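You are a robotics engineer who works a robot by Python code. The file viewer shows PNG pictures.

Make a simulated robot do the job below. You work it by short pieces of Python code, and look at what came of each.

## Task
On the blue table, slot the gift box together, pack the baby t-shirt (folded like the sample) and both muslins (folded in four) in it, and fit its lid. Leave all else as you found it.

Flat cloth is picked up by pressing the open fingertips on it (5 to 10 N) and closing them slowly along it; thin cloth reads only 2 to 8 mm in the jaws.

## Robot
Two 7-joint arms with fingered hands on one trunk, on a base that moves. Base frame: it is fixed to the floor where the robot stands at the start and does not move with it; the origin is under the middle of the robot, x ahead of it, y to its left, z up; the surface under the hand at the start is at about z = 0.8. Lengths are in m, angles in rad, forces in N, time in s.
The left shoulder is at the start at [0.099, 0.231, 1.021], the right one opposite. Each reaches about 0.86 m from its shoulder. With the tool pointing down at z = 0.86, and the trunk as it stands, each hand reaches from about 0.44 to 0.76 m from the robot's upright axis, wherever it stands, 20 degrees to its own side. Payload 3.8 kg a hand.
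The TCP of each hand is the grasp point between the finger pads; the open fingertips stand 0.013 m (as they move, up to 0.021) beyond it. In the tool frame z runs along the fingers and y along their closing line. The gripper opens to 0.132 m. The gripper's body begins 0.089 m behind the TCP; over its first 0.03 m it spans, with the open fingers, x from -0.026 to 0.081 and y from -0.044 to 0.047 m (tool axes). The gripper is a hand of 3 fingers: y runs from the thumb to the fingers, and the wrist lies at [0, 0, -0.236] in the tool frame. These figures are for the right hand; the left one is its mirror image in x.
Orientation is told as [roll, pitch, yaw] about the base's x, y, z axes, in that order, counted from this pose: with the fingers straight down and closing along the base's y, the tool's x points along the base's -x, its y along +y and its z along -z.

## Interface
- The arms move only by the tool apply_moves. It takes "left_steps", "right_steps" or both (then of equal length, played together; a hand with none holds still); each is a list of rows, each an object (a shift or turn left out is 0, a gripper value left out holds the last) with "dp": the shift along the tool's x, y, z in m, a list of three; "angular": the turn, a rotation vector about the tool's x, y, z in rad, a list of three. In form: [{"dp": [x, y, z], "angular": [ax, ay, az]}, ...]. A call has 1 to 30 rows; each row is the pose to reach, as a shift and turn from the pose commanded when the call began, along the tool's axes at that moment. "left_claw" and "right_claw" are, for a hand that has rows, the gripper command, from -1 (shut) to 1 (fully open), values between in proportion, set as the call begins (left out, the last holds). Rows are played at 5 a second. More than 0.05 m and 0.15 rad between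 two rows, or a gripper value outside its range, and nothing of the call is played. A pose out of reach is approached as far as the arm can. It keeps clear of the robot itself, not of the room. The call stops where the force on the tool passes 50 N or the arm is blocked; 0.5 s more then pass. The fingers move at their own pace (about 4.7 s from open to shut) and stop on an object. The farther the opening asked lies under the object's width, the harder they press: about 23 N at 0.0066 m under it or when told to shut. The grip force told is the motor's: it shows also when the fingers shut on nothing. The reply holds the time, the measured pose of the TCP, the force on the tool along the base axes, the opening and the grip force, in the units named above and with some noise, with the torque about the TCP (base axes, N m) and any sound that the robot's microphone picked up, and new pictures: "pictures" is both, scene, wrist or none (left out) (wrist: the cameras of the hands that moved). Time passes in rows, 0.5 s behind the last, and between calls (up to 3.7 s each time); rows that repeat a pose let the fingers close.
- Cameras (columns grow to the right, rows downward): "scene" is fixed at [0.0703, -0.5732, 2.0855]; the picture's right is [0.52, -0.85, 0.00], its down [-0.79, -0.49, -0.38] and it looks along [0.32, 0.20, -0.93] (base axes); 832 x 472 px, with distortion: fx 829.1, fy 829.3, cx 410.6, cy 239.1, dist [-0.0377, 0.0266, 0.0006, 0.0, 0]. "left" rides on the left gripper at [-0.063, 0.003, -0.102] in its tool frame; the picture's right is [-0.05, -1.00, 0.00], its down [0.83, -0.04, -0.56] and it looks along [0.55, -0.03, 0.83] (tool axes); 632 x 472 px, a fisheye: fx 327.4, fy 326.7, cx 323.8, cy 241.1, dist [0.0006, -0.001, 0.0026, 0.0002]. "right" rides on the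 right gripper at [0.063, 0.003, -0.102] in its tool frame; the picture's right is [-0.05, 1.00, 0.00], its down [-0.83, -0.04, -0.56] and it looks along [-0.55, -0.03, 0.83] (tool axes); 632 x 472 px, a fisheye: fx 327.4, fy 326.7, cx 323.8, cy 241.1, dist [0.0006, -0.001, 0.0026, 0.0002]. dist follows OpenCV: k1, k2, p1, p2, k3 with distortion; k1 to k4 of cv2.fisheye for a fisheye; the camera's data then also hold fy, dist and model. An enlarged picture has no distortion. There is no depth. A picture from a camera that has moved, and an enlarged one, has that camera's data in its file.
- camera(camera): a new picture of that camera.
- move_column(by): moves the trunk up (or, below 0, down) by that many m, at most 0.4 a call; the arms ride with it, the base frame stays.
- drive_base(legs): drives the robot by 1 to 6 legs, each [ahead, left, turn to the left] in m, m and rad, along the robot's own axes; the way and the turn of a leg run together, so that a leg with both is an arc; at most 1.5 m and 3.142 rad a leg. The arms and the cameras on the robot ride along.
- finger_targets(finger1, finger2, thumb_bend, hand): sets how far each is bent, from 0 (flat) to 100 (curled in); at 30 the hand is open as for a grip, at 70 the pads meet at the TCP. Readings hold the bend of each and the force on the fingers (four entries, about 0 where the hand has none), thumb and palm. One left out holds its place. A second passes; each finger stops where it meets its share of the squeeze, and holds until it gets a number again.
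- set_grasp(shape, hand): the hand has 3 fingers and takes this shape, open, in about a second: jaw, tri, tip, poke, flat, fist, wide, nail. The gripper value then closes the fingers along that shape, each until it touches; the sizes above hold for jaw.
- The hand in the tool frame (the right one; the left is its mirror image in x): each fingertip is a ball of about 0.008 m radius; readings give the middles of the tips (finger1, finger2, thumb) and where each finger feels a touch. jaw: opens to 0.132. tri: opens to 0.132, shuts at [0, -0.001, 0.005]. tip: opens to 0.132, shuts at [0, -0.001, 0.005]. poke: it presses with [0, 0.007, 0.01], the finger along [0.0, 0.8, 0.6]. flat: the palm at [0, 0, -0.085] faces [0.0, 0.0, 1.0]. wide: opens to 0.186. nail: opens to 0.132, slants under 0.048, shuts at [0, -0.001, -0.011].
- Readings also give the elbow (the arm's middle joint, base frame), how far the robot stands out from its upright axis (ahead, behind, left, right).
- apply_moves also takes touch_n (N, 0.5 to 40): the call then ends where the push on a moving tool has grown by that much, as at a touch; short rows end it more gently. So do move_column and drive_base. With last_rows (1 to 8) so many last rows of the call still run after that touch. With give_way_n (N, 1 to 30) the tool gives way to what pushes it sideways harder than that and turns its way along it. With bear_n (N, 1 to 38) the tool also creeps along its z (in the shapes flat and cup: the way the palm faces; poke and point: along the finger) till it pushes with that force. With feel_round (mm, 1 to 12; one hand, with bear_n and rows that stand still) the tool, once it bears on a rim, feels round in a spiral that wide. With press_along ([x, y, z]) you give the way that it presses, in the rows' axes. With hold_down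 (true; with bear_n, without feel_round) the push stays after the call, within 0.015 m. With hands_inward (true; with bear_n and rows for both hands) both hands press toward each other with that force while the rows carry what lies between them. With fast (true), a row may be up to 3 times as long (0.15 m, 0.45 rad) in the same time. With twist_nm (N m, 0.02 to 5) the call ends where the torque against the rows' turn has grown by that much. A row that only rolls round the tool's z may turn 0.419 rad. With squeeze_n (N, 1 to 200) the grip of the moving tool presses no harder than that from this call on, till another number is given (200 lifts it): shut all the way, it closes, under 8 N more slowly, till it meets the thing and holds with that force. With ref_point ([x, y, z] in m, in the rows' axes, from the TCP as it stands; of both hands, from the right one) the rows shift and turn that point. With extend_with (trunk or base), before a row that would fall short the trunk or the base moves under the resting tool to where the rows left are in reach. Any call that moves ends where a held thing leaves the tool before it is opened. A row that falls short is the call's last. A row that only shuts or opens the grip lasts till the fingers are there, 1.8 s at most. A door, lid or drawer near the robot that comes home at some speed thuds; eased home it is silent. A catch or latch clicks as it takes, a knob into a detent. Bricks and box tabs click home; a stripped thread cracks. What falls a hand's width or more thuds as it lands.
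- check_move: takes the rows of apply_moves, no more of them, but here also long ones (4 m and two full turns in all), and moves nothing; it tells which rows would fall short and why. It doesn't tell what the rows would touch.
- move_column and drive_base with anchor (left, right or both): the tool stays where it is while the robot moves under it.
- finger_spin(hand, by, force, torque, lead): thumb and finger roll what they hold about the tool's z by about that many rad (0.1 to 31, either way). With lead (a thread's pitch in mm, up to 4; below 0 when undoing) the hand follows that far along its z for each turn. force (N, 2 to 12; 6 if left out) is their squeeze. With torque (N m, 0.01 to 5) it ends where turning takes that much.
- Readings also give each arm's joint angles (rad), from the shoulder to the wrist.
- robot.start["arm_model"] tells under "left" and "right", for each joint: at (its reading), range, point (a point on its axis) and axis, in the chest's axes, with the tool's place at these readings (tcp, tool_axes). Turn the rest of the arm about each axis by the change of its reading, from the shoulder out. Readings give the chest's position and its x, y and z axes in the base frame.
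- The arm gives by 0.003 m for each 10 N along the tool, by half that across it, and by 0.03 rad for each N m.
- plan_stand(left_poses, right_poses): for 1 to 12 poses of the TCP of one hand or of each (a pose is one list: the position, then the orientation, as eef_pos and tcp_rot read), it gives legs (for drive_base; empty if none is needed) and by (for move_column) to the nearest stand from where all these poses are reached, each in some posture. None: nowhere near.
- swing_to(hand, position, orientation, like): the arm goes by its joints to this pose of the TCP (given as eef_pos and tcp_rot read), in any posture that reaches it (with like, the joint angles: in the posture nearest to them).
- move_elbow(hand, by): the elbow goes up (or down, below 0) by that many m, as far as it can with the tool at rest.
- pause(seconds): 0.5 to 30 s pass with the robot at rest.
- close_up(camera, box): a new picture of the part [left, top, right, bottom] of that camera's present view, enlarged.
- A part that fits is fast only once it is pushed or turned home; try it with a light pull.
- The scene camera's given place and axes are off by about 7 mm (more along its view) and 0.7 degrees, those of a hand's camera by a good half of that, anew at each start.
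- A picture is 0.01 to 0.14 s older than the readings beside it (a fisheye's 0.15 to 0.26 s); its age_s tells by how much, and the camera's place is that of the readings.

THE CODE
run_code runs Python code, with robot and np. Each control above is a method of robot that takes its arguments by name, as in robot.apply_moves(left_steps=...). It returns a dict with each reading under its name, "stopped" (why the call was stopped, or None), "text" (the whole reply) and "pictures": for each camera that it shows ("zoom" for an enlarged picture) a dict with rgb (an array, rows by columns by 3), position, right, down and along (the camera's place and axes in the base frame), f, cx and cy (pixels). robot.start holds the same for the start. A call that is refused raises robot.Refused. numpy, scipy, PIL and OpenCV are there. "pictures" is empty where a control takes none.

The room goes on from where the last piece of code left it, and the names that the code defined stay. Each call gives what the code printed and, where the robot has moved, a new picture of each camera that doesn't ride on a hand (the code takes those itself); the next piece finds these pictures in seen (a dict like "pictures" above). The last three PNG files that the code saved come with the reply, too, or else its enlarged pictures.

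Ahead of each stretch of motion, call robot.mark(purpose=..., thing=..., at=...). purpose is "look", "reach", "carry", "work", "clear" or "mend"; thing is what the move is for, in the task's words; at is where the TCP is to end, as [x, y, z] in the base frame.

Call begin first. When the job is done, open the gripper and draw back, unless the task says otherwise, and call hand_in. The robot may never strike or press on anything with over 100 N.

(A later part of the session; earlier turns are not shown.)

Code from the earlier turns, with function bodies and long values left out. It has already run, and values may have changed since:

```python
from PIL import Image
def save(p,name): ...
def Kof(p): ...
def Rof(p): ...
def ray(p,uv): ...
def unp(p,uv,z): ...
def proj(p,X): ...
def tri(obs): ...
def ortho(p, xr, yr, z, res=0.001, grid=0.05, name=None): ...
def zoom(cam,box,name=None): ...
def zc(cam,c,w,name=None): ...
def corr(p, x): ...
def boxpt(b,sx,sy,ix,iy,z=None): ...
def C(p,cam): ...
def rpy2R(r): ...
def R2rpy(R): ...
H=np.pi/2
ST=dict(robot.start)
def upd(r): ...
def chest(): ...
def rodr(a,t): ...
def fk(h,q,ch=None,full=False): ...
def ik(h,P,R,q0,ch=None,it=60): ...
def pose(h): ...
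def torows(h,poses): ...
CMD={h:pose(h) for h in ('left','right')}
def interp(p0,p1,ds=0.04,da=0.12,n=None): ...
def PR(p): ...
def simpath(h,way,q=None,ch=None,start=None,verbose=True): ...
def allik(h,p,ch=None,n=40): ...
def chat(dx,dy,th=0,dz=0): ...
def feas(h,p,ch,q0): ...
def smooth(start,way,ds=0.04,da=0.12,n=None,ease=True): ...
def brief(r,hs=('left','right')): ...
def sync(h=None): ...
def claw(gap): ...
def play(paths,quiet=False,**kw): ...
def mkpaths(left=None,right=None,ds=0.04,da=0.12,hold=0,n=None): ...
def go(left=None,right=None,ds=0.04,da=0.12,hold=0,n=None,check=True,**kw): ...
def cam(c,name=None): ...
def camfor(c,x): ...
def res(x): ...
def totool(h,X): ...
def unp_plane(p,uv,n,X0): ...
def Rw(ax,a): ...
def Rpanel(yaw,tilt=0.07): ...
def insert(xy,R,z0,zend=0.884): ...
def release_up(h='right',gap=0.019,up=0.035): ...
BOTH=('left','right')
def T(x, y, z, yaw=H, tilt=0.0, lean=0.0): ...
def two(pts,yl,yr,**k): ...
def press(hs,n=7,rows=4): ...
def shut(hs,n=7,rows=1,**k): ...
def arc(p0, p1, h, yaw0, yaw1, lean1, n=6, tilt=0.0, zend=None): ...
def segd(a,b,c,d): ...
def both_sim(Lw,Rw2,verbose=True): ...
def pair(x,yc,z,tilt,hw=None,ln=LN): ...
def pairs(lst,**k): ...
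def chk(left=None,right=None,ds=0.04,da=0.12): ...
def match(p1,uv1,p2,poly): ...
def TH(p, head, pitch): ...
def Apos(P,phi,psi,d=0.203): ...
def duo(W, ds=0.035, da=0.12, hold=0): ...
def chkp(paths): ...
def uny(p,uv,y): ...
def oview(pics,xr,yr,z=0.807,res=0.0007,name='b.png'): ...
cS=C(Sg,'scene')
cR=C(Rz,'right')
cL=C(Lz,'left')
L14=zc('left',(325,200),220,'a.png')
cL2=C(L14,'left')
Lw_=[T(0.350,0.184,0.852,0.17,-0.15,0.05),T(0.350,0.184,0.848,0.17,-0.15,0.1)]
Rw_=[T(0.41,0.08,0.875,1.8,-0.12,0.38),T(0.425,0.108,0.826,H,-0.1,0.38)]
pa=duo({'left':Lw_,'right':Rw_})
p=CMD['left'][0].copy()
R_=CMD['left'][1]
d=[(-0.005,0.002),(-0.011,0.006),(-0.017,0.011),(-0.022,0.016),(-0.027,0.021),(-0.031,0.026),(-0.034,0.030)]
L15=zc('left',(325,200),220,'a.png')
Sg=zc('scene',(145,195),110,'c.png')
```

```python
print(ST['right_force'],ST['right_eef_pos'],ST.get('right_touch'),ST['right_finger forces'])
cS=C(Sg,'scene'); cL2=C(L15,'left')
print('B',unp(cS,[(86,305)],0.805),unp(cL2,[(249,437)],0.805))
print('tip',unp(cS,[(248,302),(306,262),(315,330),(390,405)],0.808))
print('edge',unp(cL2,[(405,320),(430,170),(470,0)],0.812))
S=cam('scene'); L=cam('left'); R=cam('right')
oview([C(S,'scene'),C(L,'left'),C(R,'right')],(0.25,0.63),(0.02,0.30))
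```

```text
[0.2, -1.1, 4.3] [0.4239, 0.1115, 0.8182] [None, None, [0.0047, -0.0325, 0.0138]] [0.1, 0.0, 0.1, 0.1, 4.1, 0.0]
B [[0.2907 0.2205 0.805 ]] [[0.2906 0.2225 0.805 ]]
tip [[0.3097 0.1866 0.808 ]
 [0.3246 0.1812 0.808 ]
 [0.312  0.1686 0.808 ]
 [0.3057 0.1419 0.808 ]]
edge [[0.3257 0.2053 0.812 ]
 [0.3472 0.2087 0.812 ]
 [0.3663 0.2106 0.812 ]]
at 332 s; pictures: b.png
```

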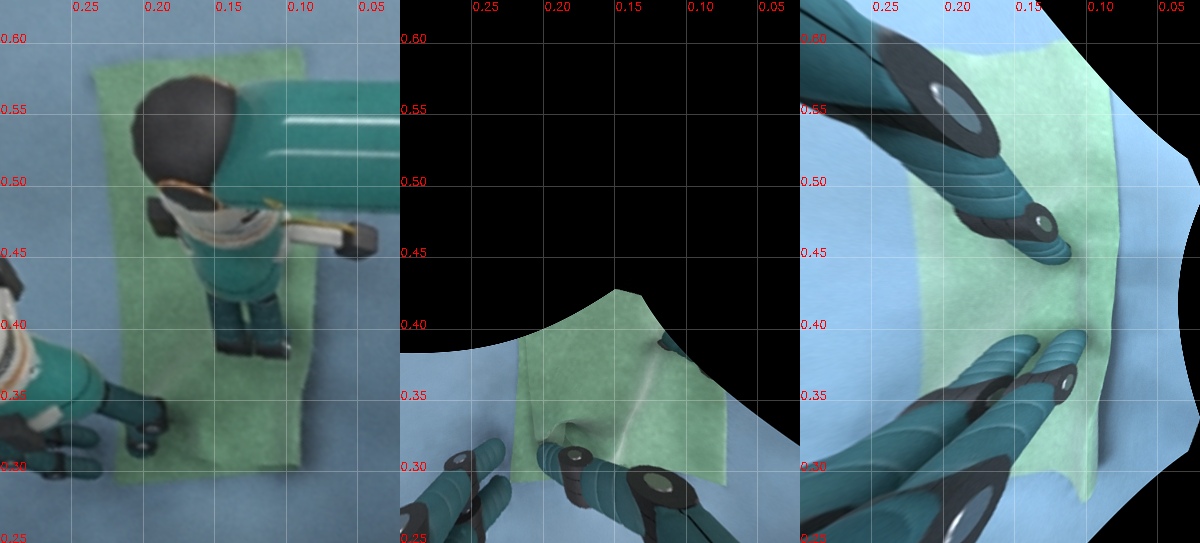

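```python
sync(); r=press(['right'],n=11,rows=3)
sync('left'); p=CMD['left'][0].copy(); R_=CMD['left'][1]
d=[(-0.004,0.003),(-0.008,0.007),(-0.012,0.011),(-0.016,0.015),(-0.019,0.018)]
r=play({'left':[(p+np.array([a,b,0]),R_) for a,b in d]},bear_n=1.8)
L15=zc('left',(325,200),220,'a.png'); Sg=zc('scene',(145,195),110,'c.png')
cS=C(Sg,'scene'); cL2=C(L15,'left')
```

```text
t 333.3 stopped None
 right [0.4247, 0.1119, 0.8174] [0.091, -0.379, 1.574] F[0.3, -3.4, 10.0] T[0.0, -0.38, -0.12] gap 0.0403 grip 0.1 q[ 2.31  0.97 -1.6   1.98 -1.21  0.98  1.38]
 right joints allow a turn about the tool's z of: [2.443, -4.363]
t 334.8 stopped None
 left [0.2953, 0.2327, 0.8202] [0.129, 0.133, 0.188] F[0.0, -0.5, -0.3] T[0.08, 0.02, -0.01] gap 0.0162 grip 0.1 q[ 2.26  1.21 -1.44  2.46 -1.2   1.48  0.3 ]
 left joints allow a turn about the tool's z of: [3.491, -2.793]
at 335 s; pictures: scene, a.png, c.png
```

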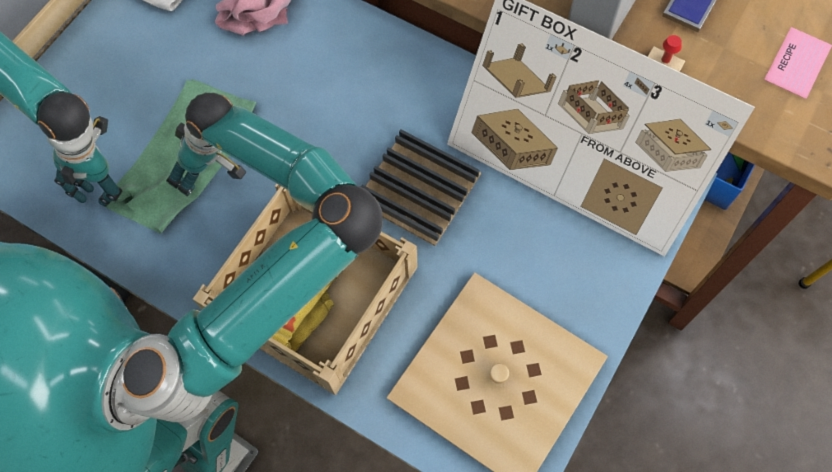

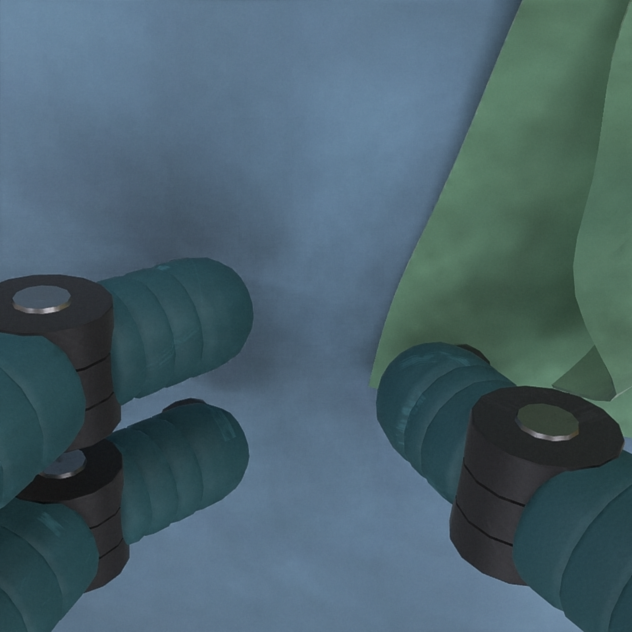

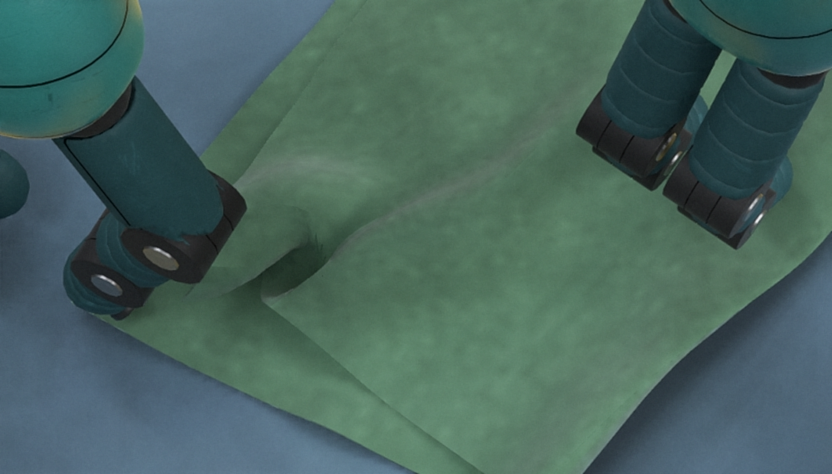

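```python
sync()
for ln in (0.1,0.15,0.2,0.25):
    Lw_=[T(0.30,0.233,0.85,0.2,-0.15,0.1),T(0.43,0.235,0.89,0.9,-0.05,-0.15),T(0.555,0.212,0.865,H,0,-ln)]
    Rw_=[T(0.43,0.108,0.85,H,-0.1,0.38),T(0.51,0.108,0.88,H,-0.05,0.3),T(0.56,0.117,0.865,H,0,ln)]
    pa=duo({'left':Lw_,'right':Rw_},hold=1)
    try: print(ln,chkp(pa))
    except Exception as e: print(ln,str(e)[:400])
```

```text
0.1 14
0.15 14
0.2 14
0.25 14
at 335 s; pictures: scene
```

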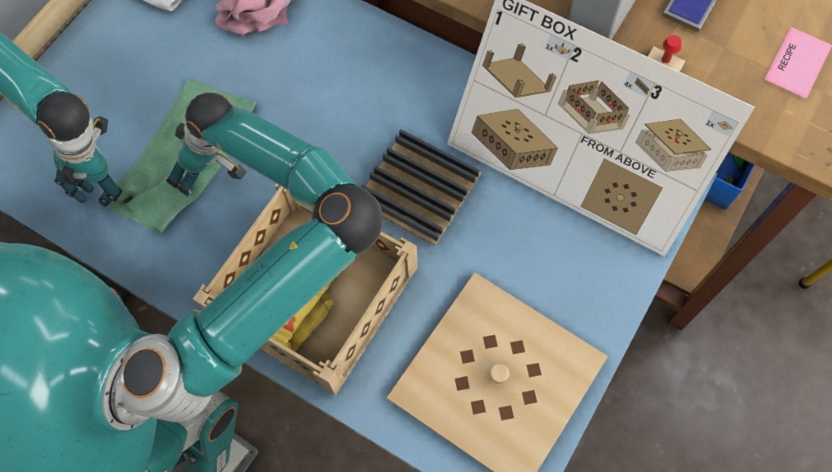

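```python
ln=0.18
Lw_=[T(0.30,0.233,0.85,0.2,-0.15,0.1),T(0.43,0.235,0.89,0.9,-0.05,-0.15),T(0.55,0.222,0.865,H,0,-ln)]
Rw_=[T(0.43,0.108,0.85,H,-0.1,0.38),T(0.51,0.112,0.88,H,-0.05,0.3),T(0.555,0.125,0.865,H,0,ln)]
robot.mark(purpose='reach',thing='green muslin (far corners)',at=[0.555,0.125,0.82])
pa=duo({'left':Lw_,'right':Rw_},hold=1); chkp(pa)
r=play(pa,left_claw=claw(0.032),right_claw=claw(0.032))
S=cam('scene'); L=cam('left','l.png'); R=cam('right','r.png')
oview([C(S,'scene'),C(L,'left'),C(R,'right')],(0.25,0.63),(0.02,0.30))
```

```text
t 338.1 stopped None
 left [0.5506, 0.2223, 0.8647] [-0.002, 0.182, 1.573] F[-0.3, -0.4, -0.3] T[0.05, -0.05, 0.01] gap 0.0297 grip 0.1 q[ 2.27  1.16 -1.5   1.64 -1.2   1.39  0.95]
 right [0.5544, 0.1256, 0.8586] [0.01, -0.178, 1.567] F[-0.3, -0.6, 0.5] T[0.08, -0.06, -0.02] gap 0.0314 grip 0.0 q[ 2.38  0.7  -1.59  1.35 -1.15  1.32  1.12]
 left joints allow a turn about the tool's z of: [4.014, -2.094]
 right joints allow a turn about the tool's z of: [2.443, -4.189]
at 338 s; pictures: scene, l.png, r.png, b.png
```

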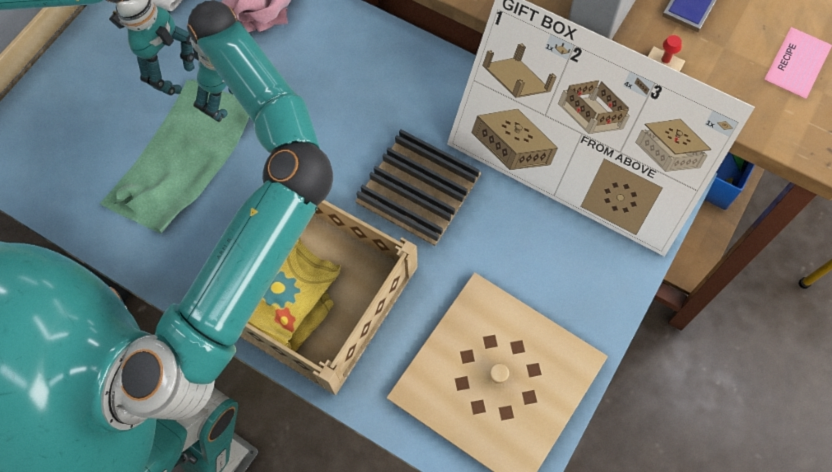

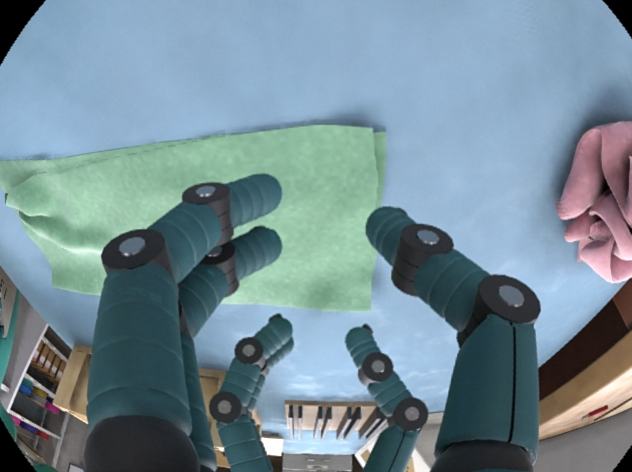

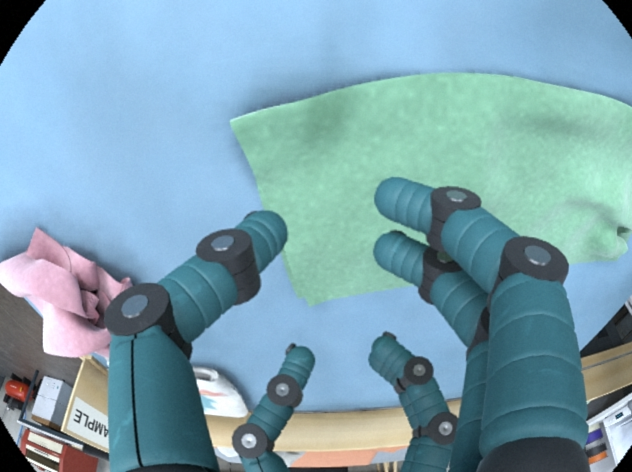

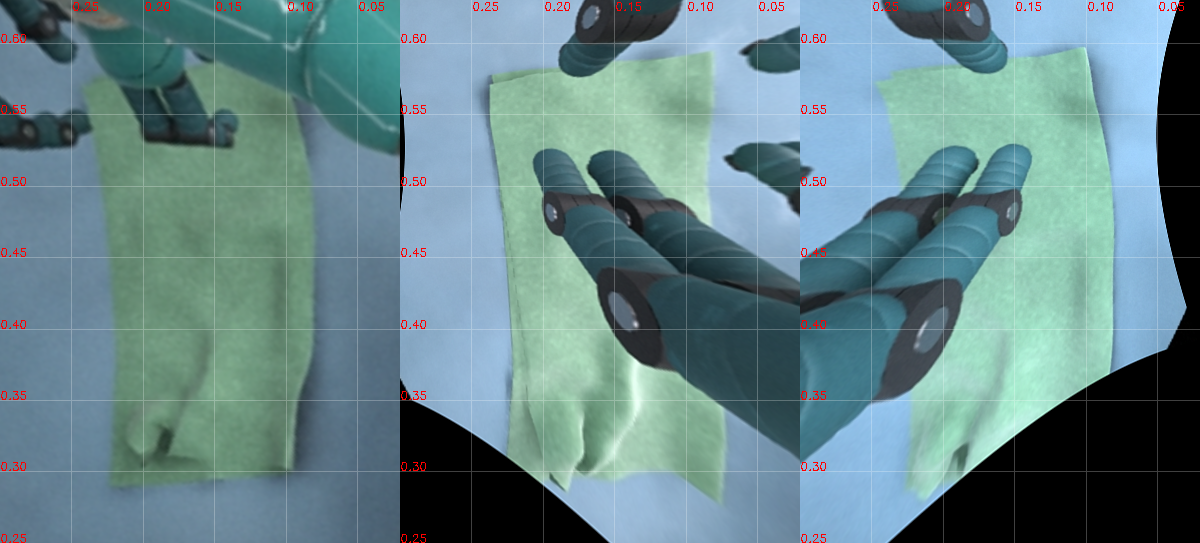

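```python
sync()
print(tri([(C(L,'left'),(371,310)),(C(R,'right'),(231,122))]),tri([(C(L,'left'),(373,127)),(C(R,'right'),(310,306))]))
yw=H+0.14
pa=duo({'left':[T(0.542,0.2115,0.822,yw,0.02,-0.16)],'right':[T(0.557,0.1165,0.822,yw,0.02,0.16)]},ds=0.015); chkp(pa); r=play(pa,quiet=True)
sync(); r=press(BOTH,n=7)
print(ST['left_finger forces'],ST['right_finger forces'])
robot.mark(purpose='work',thing='green muslin (pinch both layers)',at=[0.557,0.1165,0.816])
r=shut(BOTH,n=7,rows=4)
L=cam('left','l.png'); R=cam('right','r.png')
```

```text
(array([0.5926, 0.0977, 0.8171]), [0.0008990323075203327, 0.0008990323075205117]) (array([0.571 , 0.24  , 0.8122]), [0.00042800208017841276, 0.00042800208017832586])
t 340.2 stopped None
 left [0.5413, 0.2101, 0.8179] [0.0, 0.159, 1.705] F[-0.4, 0.1, 5.2] T[0.07, 0.15, 0.01] gap 0.0307 grip 0.0 q[ 2.25  1.14 -1.59  1.72 -1.27  1.28  1.15]
 right [0.5563, 0.1184, 0.8164] [-0.044, -0.157, 1.714] F[-1.2, -0.9, 6.6] T[-0.07, 0.04, -0.01] gap 0.0317 grip 0.1 q[ 2.34  0.71 -1.63  1.41 -1.22  1.24  1.01]
 left joints allow a turn about the tool's z of: [4.189, -1.92]
 right joints allow a turn about the tool's z of: [2.443, -4.014]
[0.0, 0.0, 0.0, 0.1, 0.0, 0.1] [0.4, 0.0, 0.0, 0.0, 0.1, 0.0]
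t 342.8 stopped None
 left [0.5425, 0.2089, 0.8168] [-0.009, 0.164, 1.704] F[0.8, -1.4, 7.6] T[0.01, -0.08, 0.02] gap 0.0000 grip 22.6 q[ 2.24  1.14 -1.58  1.72 -1.28  1.26  1.16]
 right [0.5569, 0.1207, 0.8162] [-0.049, -0.161, 1.716] F[-0.5, 1.7, 6.5] T[0.08, -0.08, 0.0] gap 0.0000 grip 23.2 q[ 2.34  0.7  -1.63  1.41 -1.22  1.23  1.01]
 left joints allow a turn about the tool's z of: [4.189, -1.92]
 right joints allow a turn about the tool's z of: [2.443, -4.014]
at 343 s; pictures: scene, l.png, r.png
```

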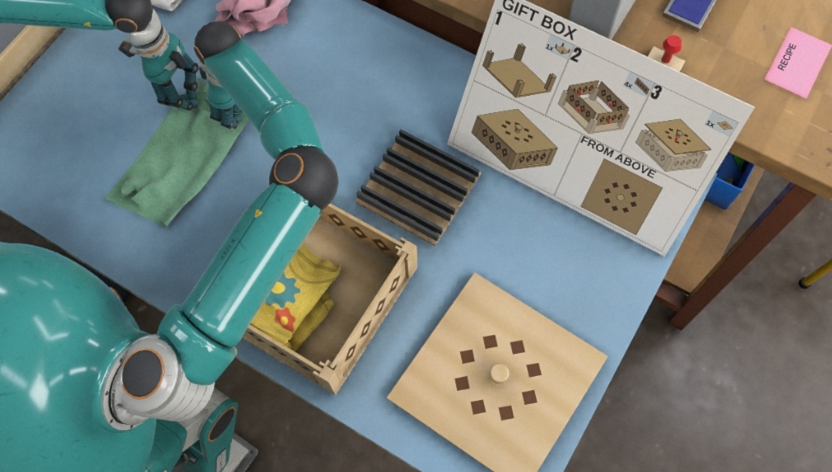

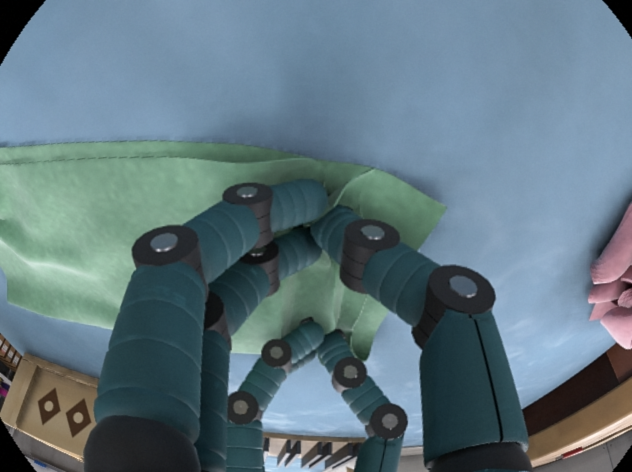

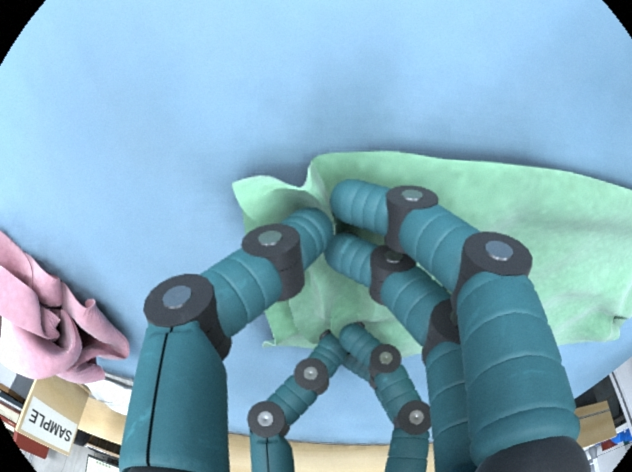

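```python
Lz0=zc('left',(370,220),200,'a.png')
robot.mark(purpose='carry',thing='green muslin',at=[0.38,-0.2,0.885])
for h in BOTH: CMD[h]=(CMD[h][0]-np.array([0,0,0.002]),CMD[h][1])
pa=duo({'left':[T(0.539,0.208,0.865,yw,0.0,-0.17)],'right':[T(0.553,0.118,0.865,yw,0.0,0.17)]},ds=0.012,hold=1); r=play(pa)
Lz=zc('left',(340,230),300,'b.png'); Rz=zc('right',(320,260),300,'c.png')
```

```text
t 344.4 stopped None
 left [0.5396, 0.2077, 0.8635] [0.035, 0.171, 1.716] F[0.7, -3.2, -0.4] T[-0.02, 0.0, 0.0] gap 0.0000 grip 23.3 q[ 2.3   1.14 -1.53  1.67 -1.19  1.38  1.13]
 right [0.5529, 0.1173, 0.8626] [-0.017, -0.164, 1.717] F[-1.0, 2.7, -0.2] T[0.06, -0.05, 0.01] gap 0.0000 grip 22.7 q[ 2.39  0.72 -1.59  1.37 -1.15  1.34  0.98]
 left joints allow a turn about the tool's z of: [4.189, -1.92]
 right joints allow a turn about the tool's z of: [2.618, -4.014]
at 345 s; pictures: scene, a.png, b.png, c.png
```

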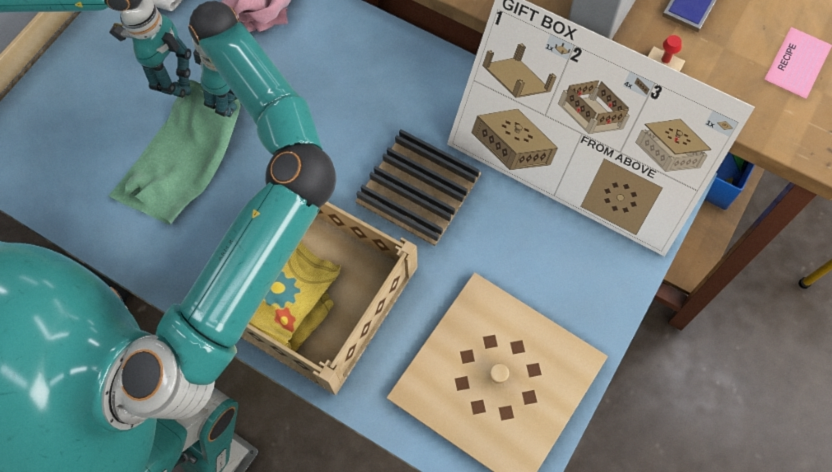

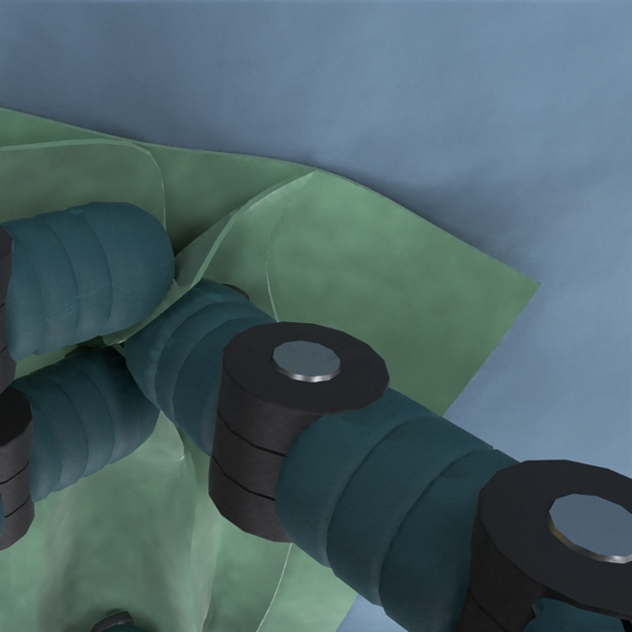

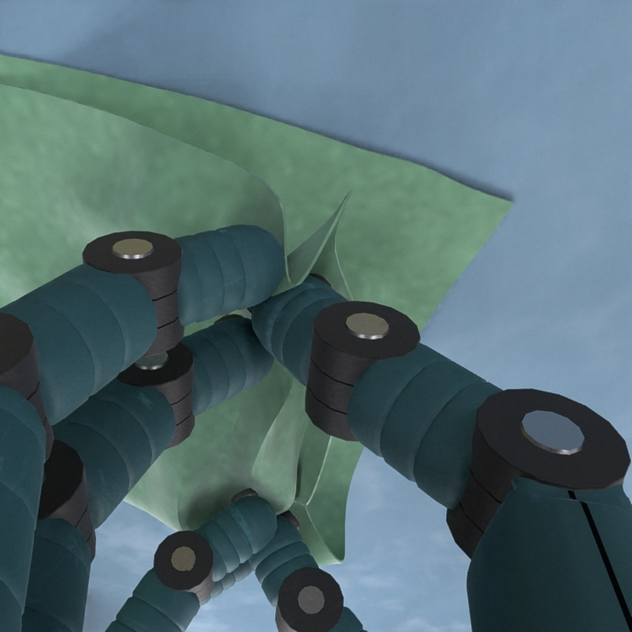

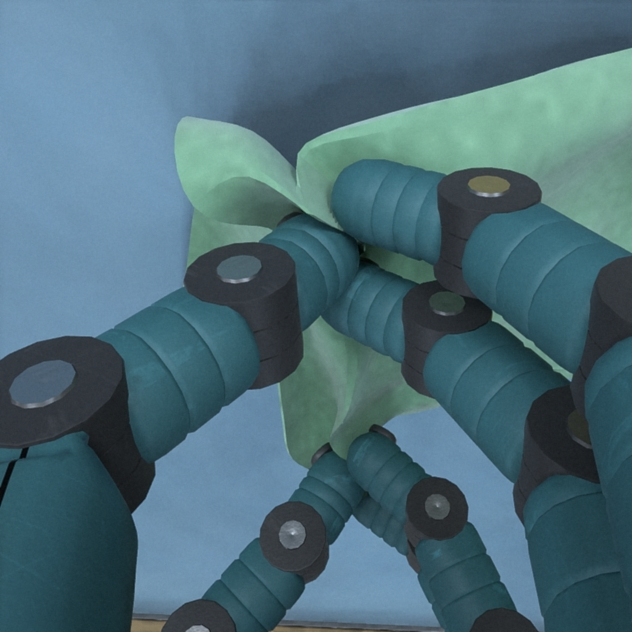

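```python
cL=C(Lz,'left')
print('O',unp(cL,[(513,200),(430,325),(300,128),(150,87),(0,55),(358,465)],0.805))
print('O before',unp(C(Lz0,'left'),[(540,284),(445,415)],0.805))
P,R_=pose('left')
for uv in [(348,194),(345,295),(283,200)]:
    print(uv,[np.round((unp(cL,[uv],z)[0]-P),3).tolist() for z in (0.86,0.85,0.84)])
print(ST['left_fingertips'])
```

```text
O [[0.6    0.2132 0.805 ]
 [0.5949 0.1648 0.805 ]
 [0.5385 0.2205 0.805 ]
 [0.5002 0.2227 0.805 ]
 [0.4643 0.2227 0.805 ]
 [0.5945 0.0841 0.805 ]]
O before [[0.5908 0.2188 0.805 ]
 [0.588  0.1926 0.805 ]]
(348, 194) [[0.005, 0.027, -0.004], [0.007, 0.022, -0.014], [0.009, 0.016, -0.024]]
(345, 295) [[0.011, 0.005, -0.004], [0.013, -0.003, -0.014], [0.016, -0.01, -0.024]]
(283, 200) [[-0.006, 0.023, -0.004], [-0.005, 0.017, -0.014], [-0.004, 0.012, -0.024]]
[[-0.0118, 0.0074, 0.0027], [0.0115, 0.0076, 0.0062], [-0.0001, -0.0034, 0.0038]]
at 345 s; pictures: none, as the robot has not moved
```

```python
robot.mark(purpose='mend',thing='green muslin (lower layer at the open corner)',at=[0.556,0.2,0.817])
sync()
pa=duo({'left':[T(0.546,0.203,0.826,yw,0.0,-0.16)],'right':[T(0.558,0.118,0.824,yw,0.0,0.17)]},ds=0.015); r=play(pa,quiet=True)
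r=play({'left':[CMD['left']]*6},left_claw=claw(0.04))
Lz=zc('left',(340,210),280,'b.png'); cL=C(Lz,'left')
Image.fromarray(ortho(cL,(0.49,0.62),(0.14,0.26),0.806,res=0.00025,grid=0.01)).save('c.png')
```

```text
t 347.5 stopped None
 left [0.5457, 0.2044, 0.8245] [0.026, 0.15, 1.716] F[-0.1, -0.2, -0.3] T[0.01, -0.01, 0.01] gap 0.0403 grip 0.1 q[ 2.25  1.1  -1.56  1.66 -1.25  1.32  1.14]
 left joints allow a turn about the tool's z of: [4.189, -1.92]
at 348 s; pictures: scene, b.png, c.png
```

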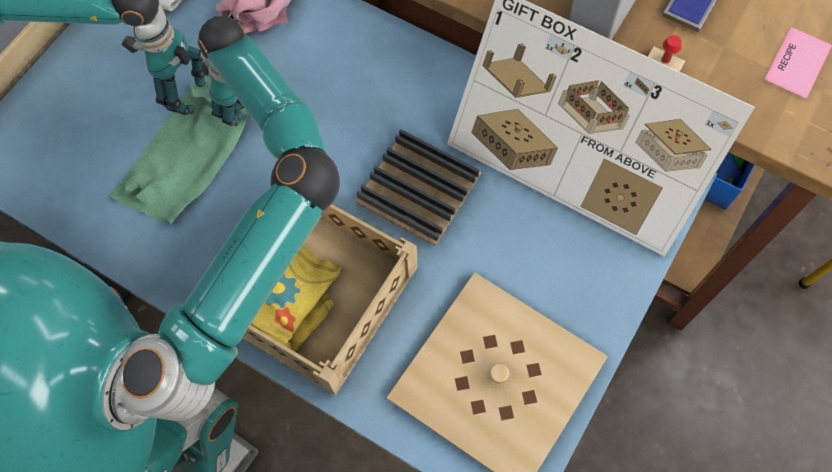

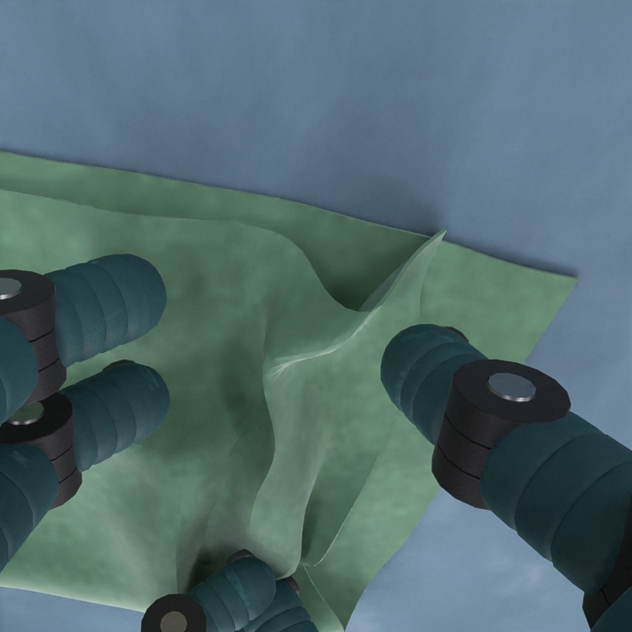

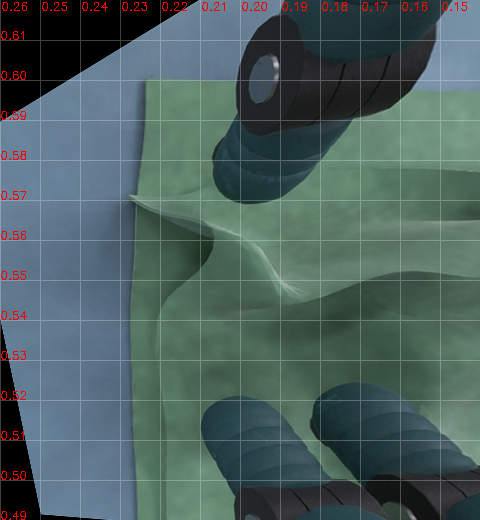

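```python
sync('left')
r=go(left=[T(0.554,0.202,0.826,yw,-0.02,-0.14),T(0.559,0.201,0.821,yw,-0.02,-0.14)],ds=0.006,quiet=True)
sync('left'); r=press(['left'],n=7,rows=3)
Lz0=zc('left',(340,210),280,'a.png')
r=shut(['left'],n=7,rows=5)
Lz=zc('left',(340,210),280,'b.png')
```

```text
t 349.7 stopped None
 left [0.5587, 0.2002, 0.8169] [0.03, 0.136, 1.707] F[-0.4, 1.1, 9.1] T[0.11, 0.01, -0.02] gap 0.0409 grip 0.1 q[ 2.23  1.05 -1.56  1.59 -1.26  1.34  1.11]
 left joints allow a turn about the tool's z of: [4.014, -1.92]
t 353.0 stopped None
 left [0.5587, 0.1991, 0.8172] [0.033, 0.14, 1.707] F[-0.9, -1.3, 6.8] T[-0.01, 0.01, -0.01] gap 0.0000 grip 23.5 q[ 2.23  1.05 -1.56  1.58 -1.25  1.34  1.1 ]
 left joints allow a turn about the tool's z of: [4.014, -1.92]
at 353 s; pictures: scene, a.png, b.png
```

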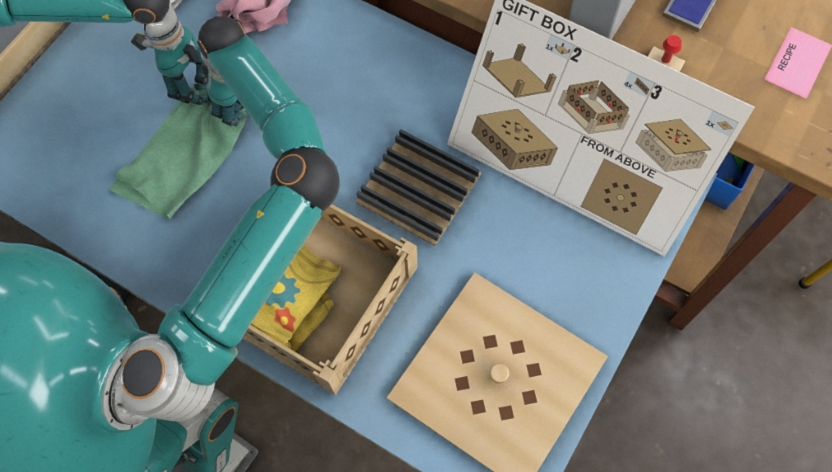

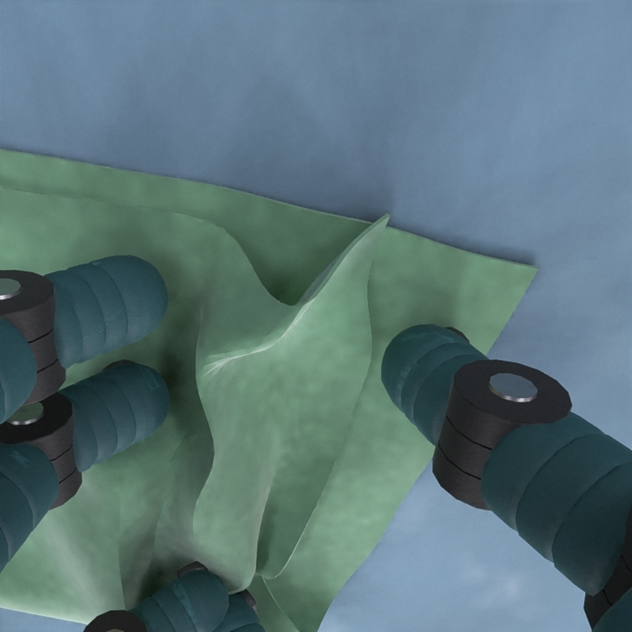

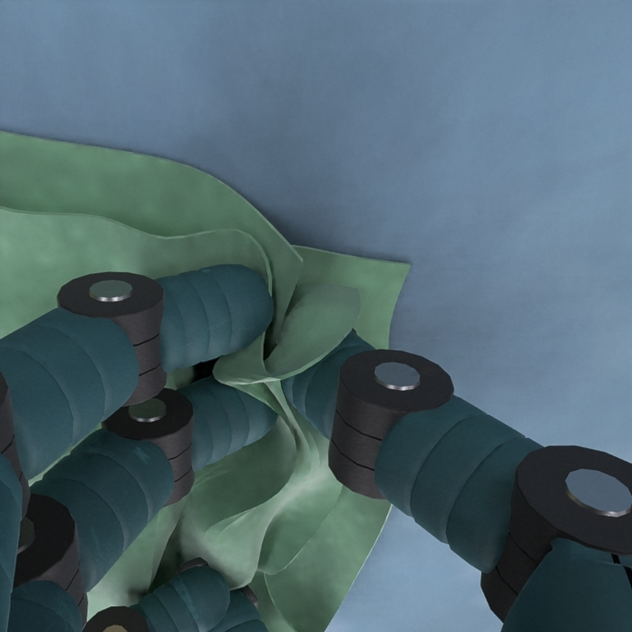

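```python
robot.mark(purpose='carry',thing='green muslin',at=[0.38,-0.2,0.885])
CMD['left']=(CMD['left'][0]-np.array([0,0,0.002]),CMD['left'][1])
Lw_,Rw_=pairs([(0.545,0.159,0.89,0.0),(0.50,0.15,1.0,0.1),(0.46,0.11,1.12,0.25),(0.44,0.05,1.18,0.35)],hw=0.041,ln=0.2)
both_sim(Lw_,Rw_)
pa=duo({'left':Lw_,'right':Rw_},ds=0.03,hold=2); chkp(pa); r=play(pa)
L=cam('left','l.png'); R=cam('right','r.png')
```

```text
L [0.545 0.2   0.89 ] [1.62 1.42 0.98] 0.000 R [0.545 0.118 0.89 ] [1.41 1.35 1.14] 0.000 gap 0.122
L [0.5   0.191 1.   ] [1.74 1.55 1.14] 0.000 R [0.5   0.109 1.   ] [1.55 1.48 1.29] 0.000 gap 0.122
L [0.46  0.151 1.12 ] [1.65 1.74 1.31] 0.000 R [0.46  0.069 1.12 ] [1.59 1.69 1.37] 0.000 gap 0.121
L [0.44  0.091 1.18 ] [1.49 1.83 1.41] 0.000 R [0.44  0.009 1.18 ] [1.61 1.82 1.33] 0.000 gap 0.119
every row is in reach
t 356.6 stopped None
 left [0.4414, 0.0897, 1.1776] [-0.344, 0.194, 1.578] F[0.0, -2.3, -1.1] T[0.04, -0.03, -0.01] gap 0.0000 grip 22.8 q[ 2.87  0.9  -1.25  1.49 -1.12  1.77  1.39]
 right [0.4399, 0.0079, 1.1801] [-0.352, -0.201, 1.569] F[-0.5, 1.5, 0.4] T[0.08, -0.1, 0.04] gap 0.0000 grip 23.2 q[ 2.86  1.11 -1.25  1.61 -1.09  1.8   1.32]
 left joints allow a turn about the tool's z of: [4.363, -1.571]
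 right joints allow a turn about the tool's z of: [1.571, -4.363]
at 358 s; pictures: scene, l.png, r.png
```

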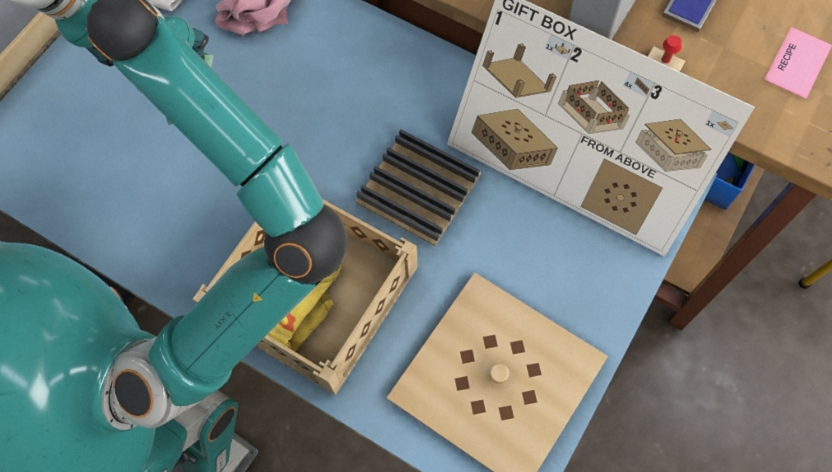

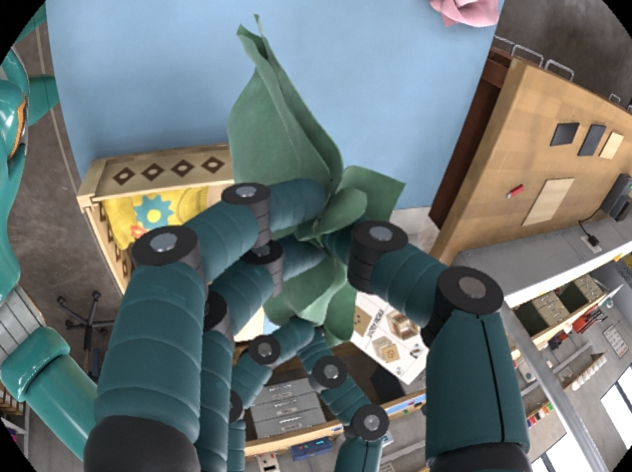

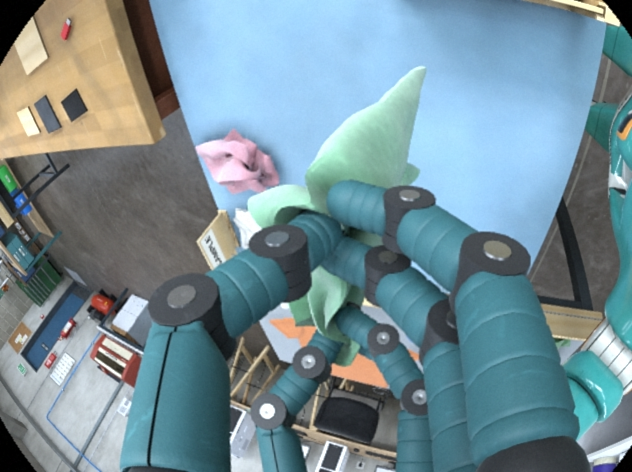

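```python
cL=C(L,'left'); cR=C(R,'right')
for z in (0.92,0.94,0.96):
    print(z,np.round(unp(cL,[(240,27),(257,16)],z),3).tolist(),np.round(unp(cR,[(422,68),(418,172)],z),3).tolist())
print(tri([(cL,(240,27)),(cR,(418,172))]))
Lz=zc('left',(270,110),230,'a.png'); Rz=zc('right',(370,130),200,'b.png'); Sg=zc('scene',(310,290),260,'c.png')
```

```text
0.92 [[0.437, 0.125, 0.92], [0.453, 0.136, 0.92]] [[0.428, 0.018, 0.92], [0.43, 0.147, 0.92]]
0.94 [[0.435, 0.128, 0.94], [0.45, 0.138, 0.94]] [[0.427, 0.013, 0.94], [0.428, 0.135, 0.94]]
0.96 [[0.433, 0.13, 0.96], [0.447, 0.14, 0.96]] [[0.425, 0.007, 0.96], [0.427, 0.122, 0.96]]
(array([0.4307, 0.1288, 0.9495]), [0.0033216821516820266, 0.003321682151682086])
at 358 s; pictures: a.png, b.png, c.png
```

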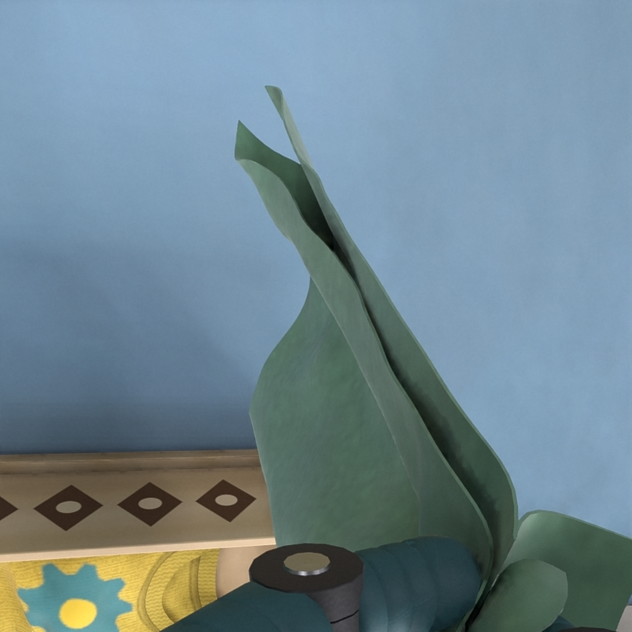

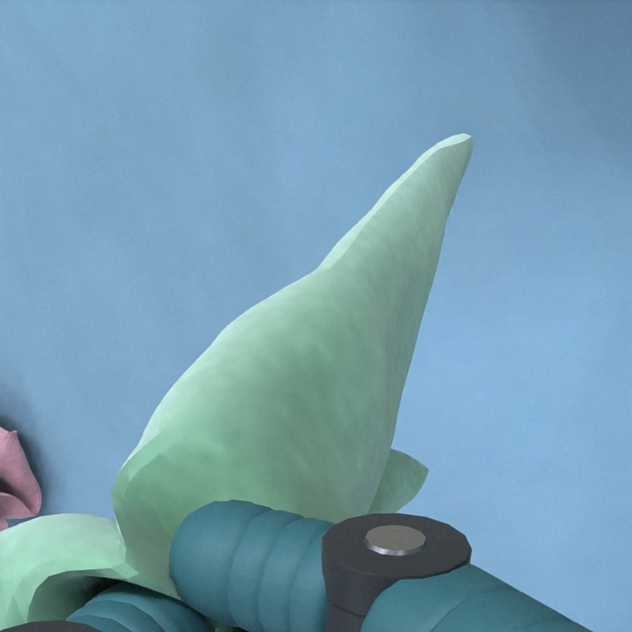

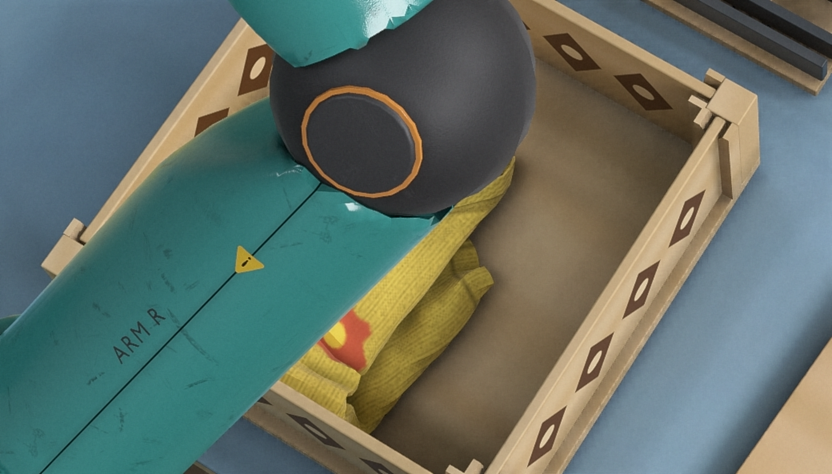

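```python
sync()
def pr(lst,hw=0.039,ln=0.2,dz=0.0):
    o=[(T(x,yc+hw,z-dz/2,H,t,-ln),T(x,yc-hw,z+dz/2,H,t,ln)) for x,yc,z,t in lst]; return [a for a,b in o],[b for a,b in o]
yc=-0.175
Lw_,Rw_=pr([(0.425,-0.10,1.175,0.33),(0.415,yc,1.15,0.28),(0.412,yc,1.10,0.2)],dz=0.007)
L2,R2=pr([(0.395,yc,1.075,0.15),(0.355,yc,1.035,0.05),(0.305,yc,0.995,-0.08),(0.268,yc,0.972,-0.15),(0.33,yc,0.94,-0.25),(0.365,yc,0.89,-0.35)],dz=0.007)
both_sim(Lw_+L2,Rw_+R2)
pa=duo({'left':Lw_,'right':Rw_},ds=0.03,hold=2); chkp(pa); r=play(pa)
L=cam('left','l.png'); R=cam('right','r.png')
```

```text
L [ 0.425 -0.061  1.171] [1.11 1.77 1.44] 0.000 R [ 0.425 -0.139  1.178] [1.7  1.9  1.06] 0.000 gap 0.116
L [ 0.415 -0.136  1.146] [0.81 1.76 1.39] 0.000 R [ 0.415 -0.214  1.153] [1.72 1.96 0.89] 0.000 gap 0.116
L [ 0.412 -0.136  1.096] [0.98 1.67 1.46] 0.000 R [ 0.412 -0.214  1.104] [1.83 1.88 0.87] 0.000 gap 0.117
L [ 0.395 -0.136  1.071] [1.09 1.62 1.53] 0.000 R [ 0.395 -0.214  1.079] [1.91 1.86 0.89] 0.000 gap 0.118
L [ 0.355 -0.136  1.032] [1.27 1.53 1.63] 0.000 R [ 0.355 -0.214  1.039] [2.06 1.85 0.93] 0.000 gap 0.118
L [ 0.305 -0.136  0.992] [1.42 1.43 1.72] 0.000 R [ 0.305 -0.214  0.999] [2.22 1.85 0.96] 0.000 gap 0.118
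L [ 0.268 -0.136  0.969] [1.52 1.35 1.79] 0.000 R [ 0.268 -0.214  0.976] [2.33 1.86 0.99] 0.000 gap 0.117
L [ 0.33  -0.136  0.936] [1.34 1.35 1.53] 0.000 R [ 0.33  -0.214  0.944] [2.15 1.76 0.83] 0.000 gap 0.117
L [ 0.365 -0.136  0.886] [1.18 1.35 1.33] 0.000 R [ 0.365 -0.214  0.894] [2.02 1.63 0.68] 0.000 gap 0.116
every row is in reach
t 361.0 stopped None
 left [0.4121, -0.1362, 1.0969] [-0.197, 0.202, 1.573] F[0.3, -0.7, -0.7] T[0.04, 0.04, 0.0] gap 0.0000 grip 23.0 q[ 2.85  0.26 -1.28  0.98 -1.15  1.65  1.45]
 right [0.4113, -0.2134, 1.1031] [-0.199, -0.203, 1.569] F[-0.6, 0.0, 0.3] T[0.04, -0.11, -0.01] gap 0.0000 grip 22.9 q[ 2.62  1.73 -1.19  1.83 -0.98  1.92  0.91]
 left joints allow a turn about the tool's z of: [4.363, -1.571]
 right joints allow a turn about the tool's z of: [2.094, -3.84]
at 361 s; pictures: scene, l.png, r.png
```

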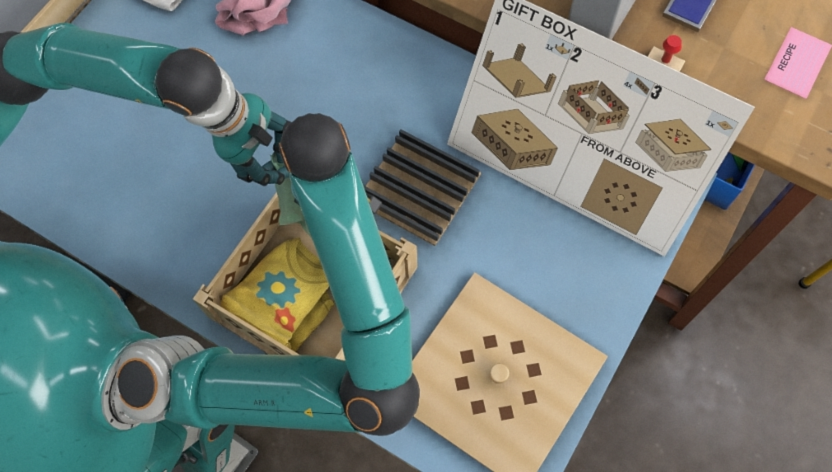

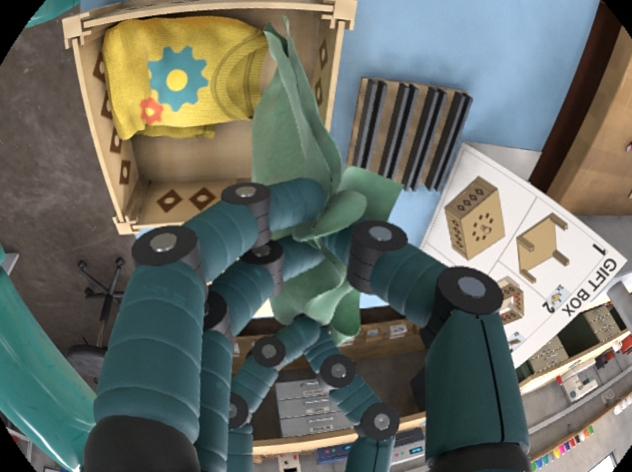

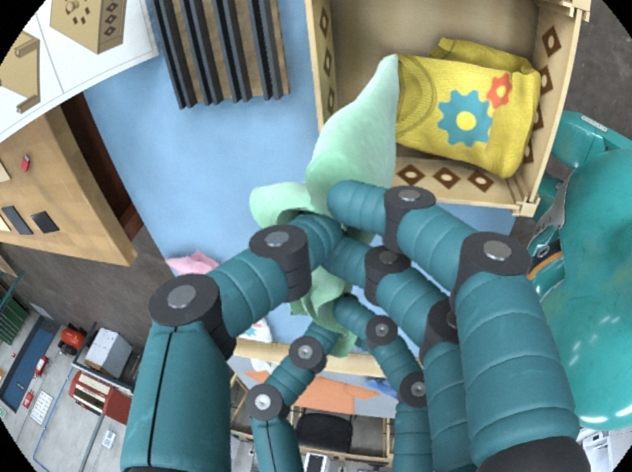

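```python
Lz=zc('left',(200,90),220,'a.png'); Rz=zc('right',(455,110),200,'b.png'); Sg=zc('scene',(290,270),260,'c.png')
cL=C(L,'left'); cR=C(R,'right')
print('blue',tri([(cL,(177,78)),(cR,(466,121))]),'red',tri([(cL,(151,112)),(cR,(502,91))]))
```

```text
blue (array([ 0.3082, -0.1494,  0.8532]), [0.0007795217055534192, 0.0007795217055533552]) red (array([ 0.2715, -0.1871,  0.8461]), [0.0002954712050539615, 0.00029547120505391965])
at 361 s; pictures: a.png, b.png, c.png
```

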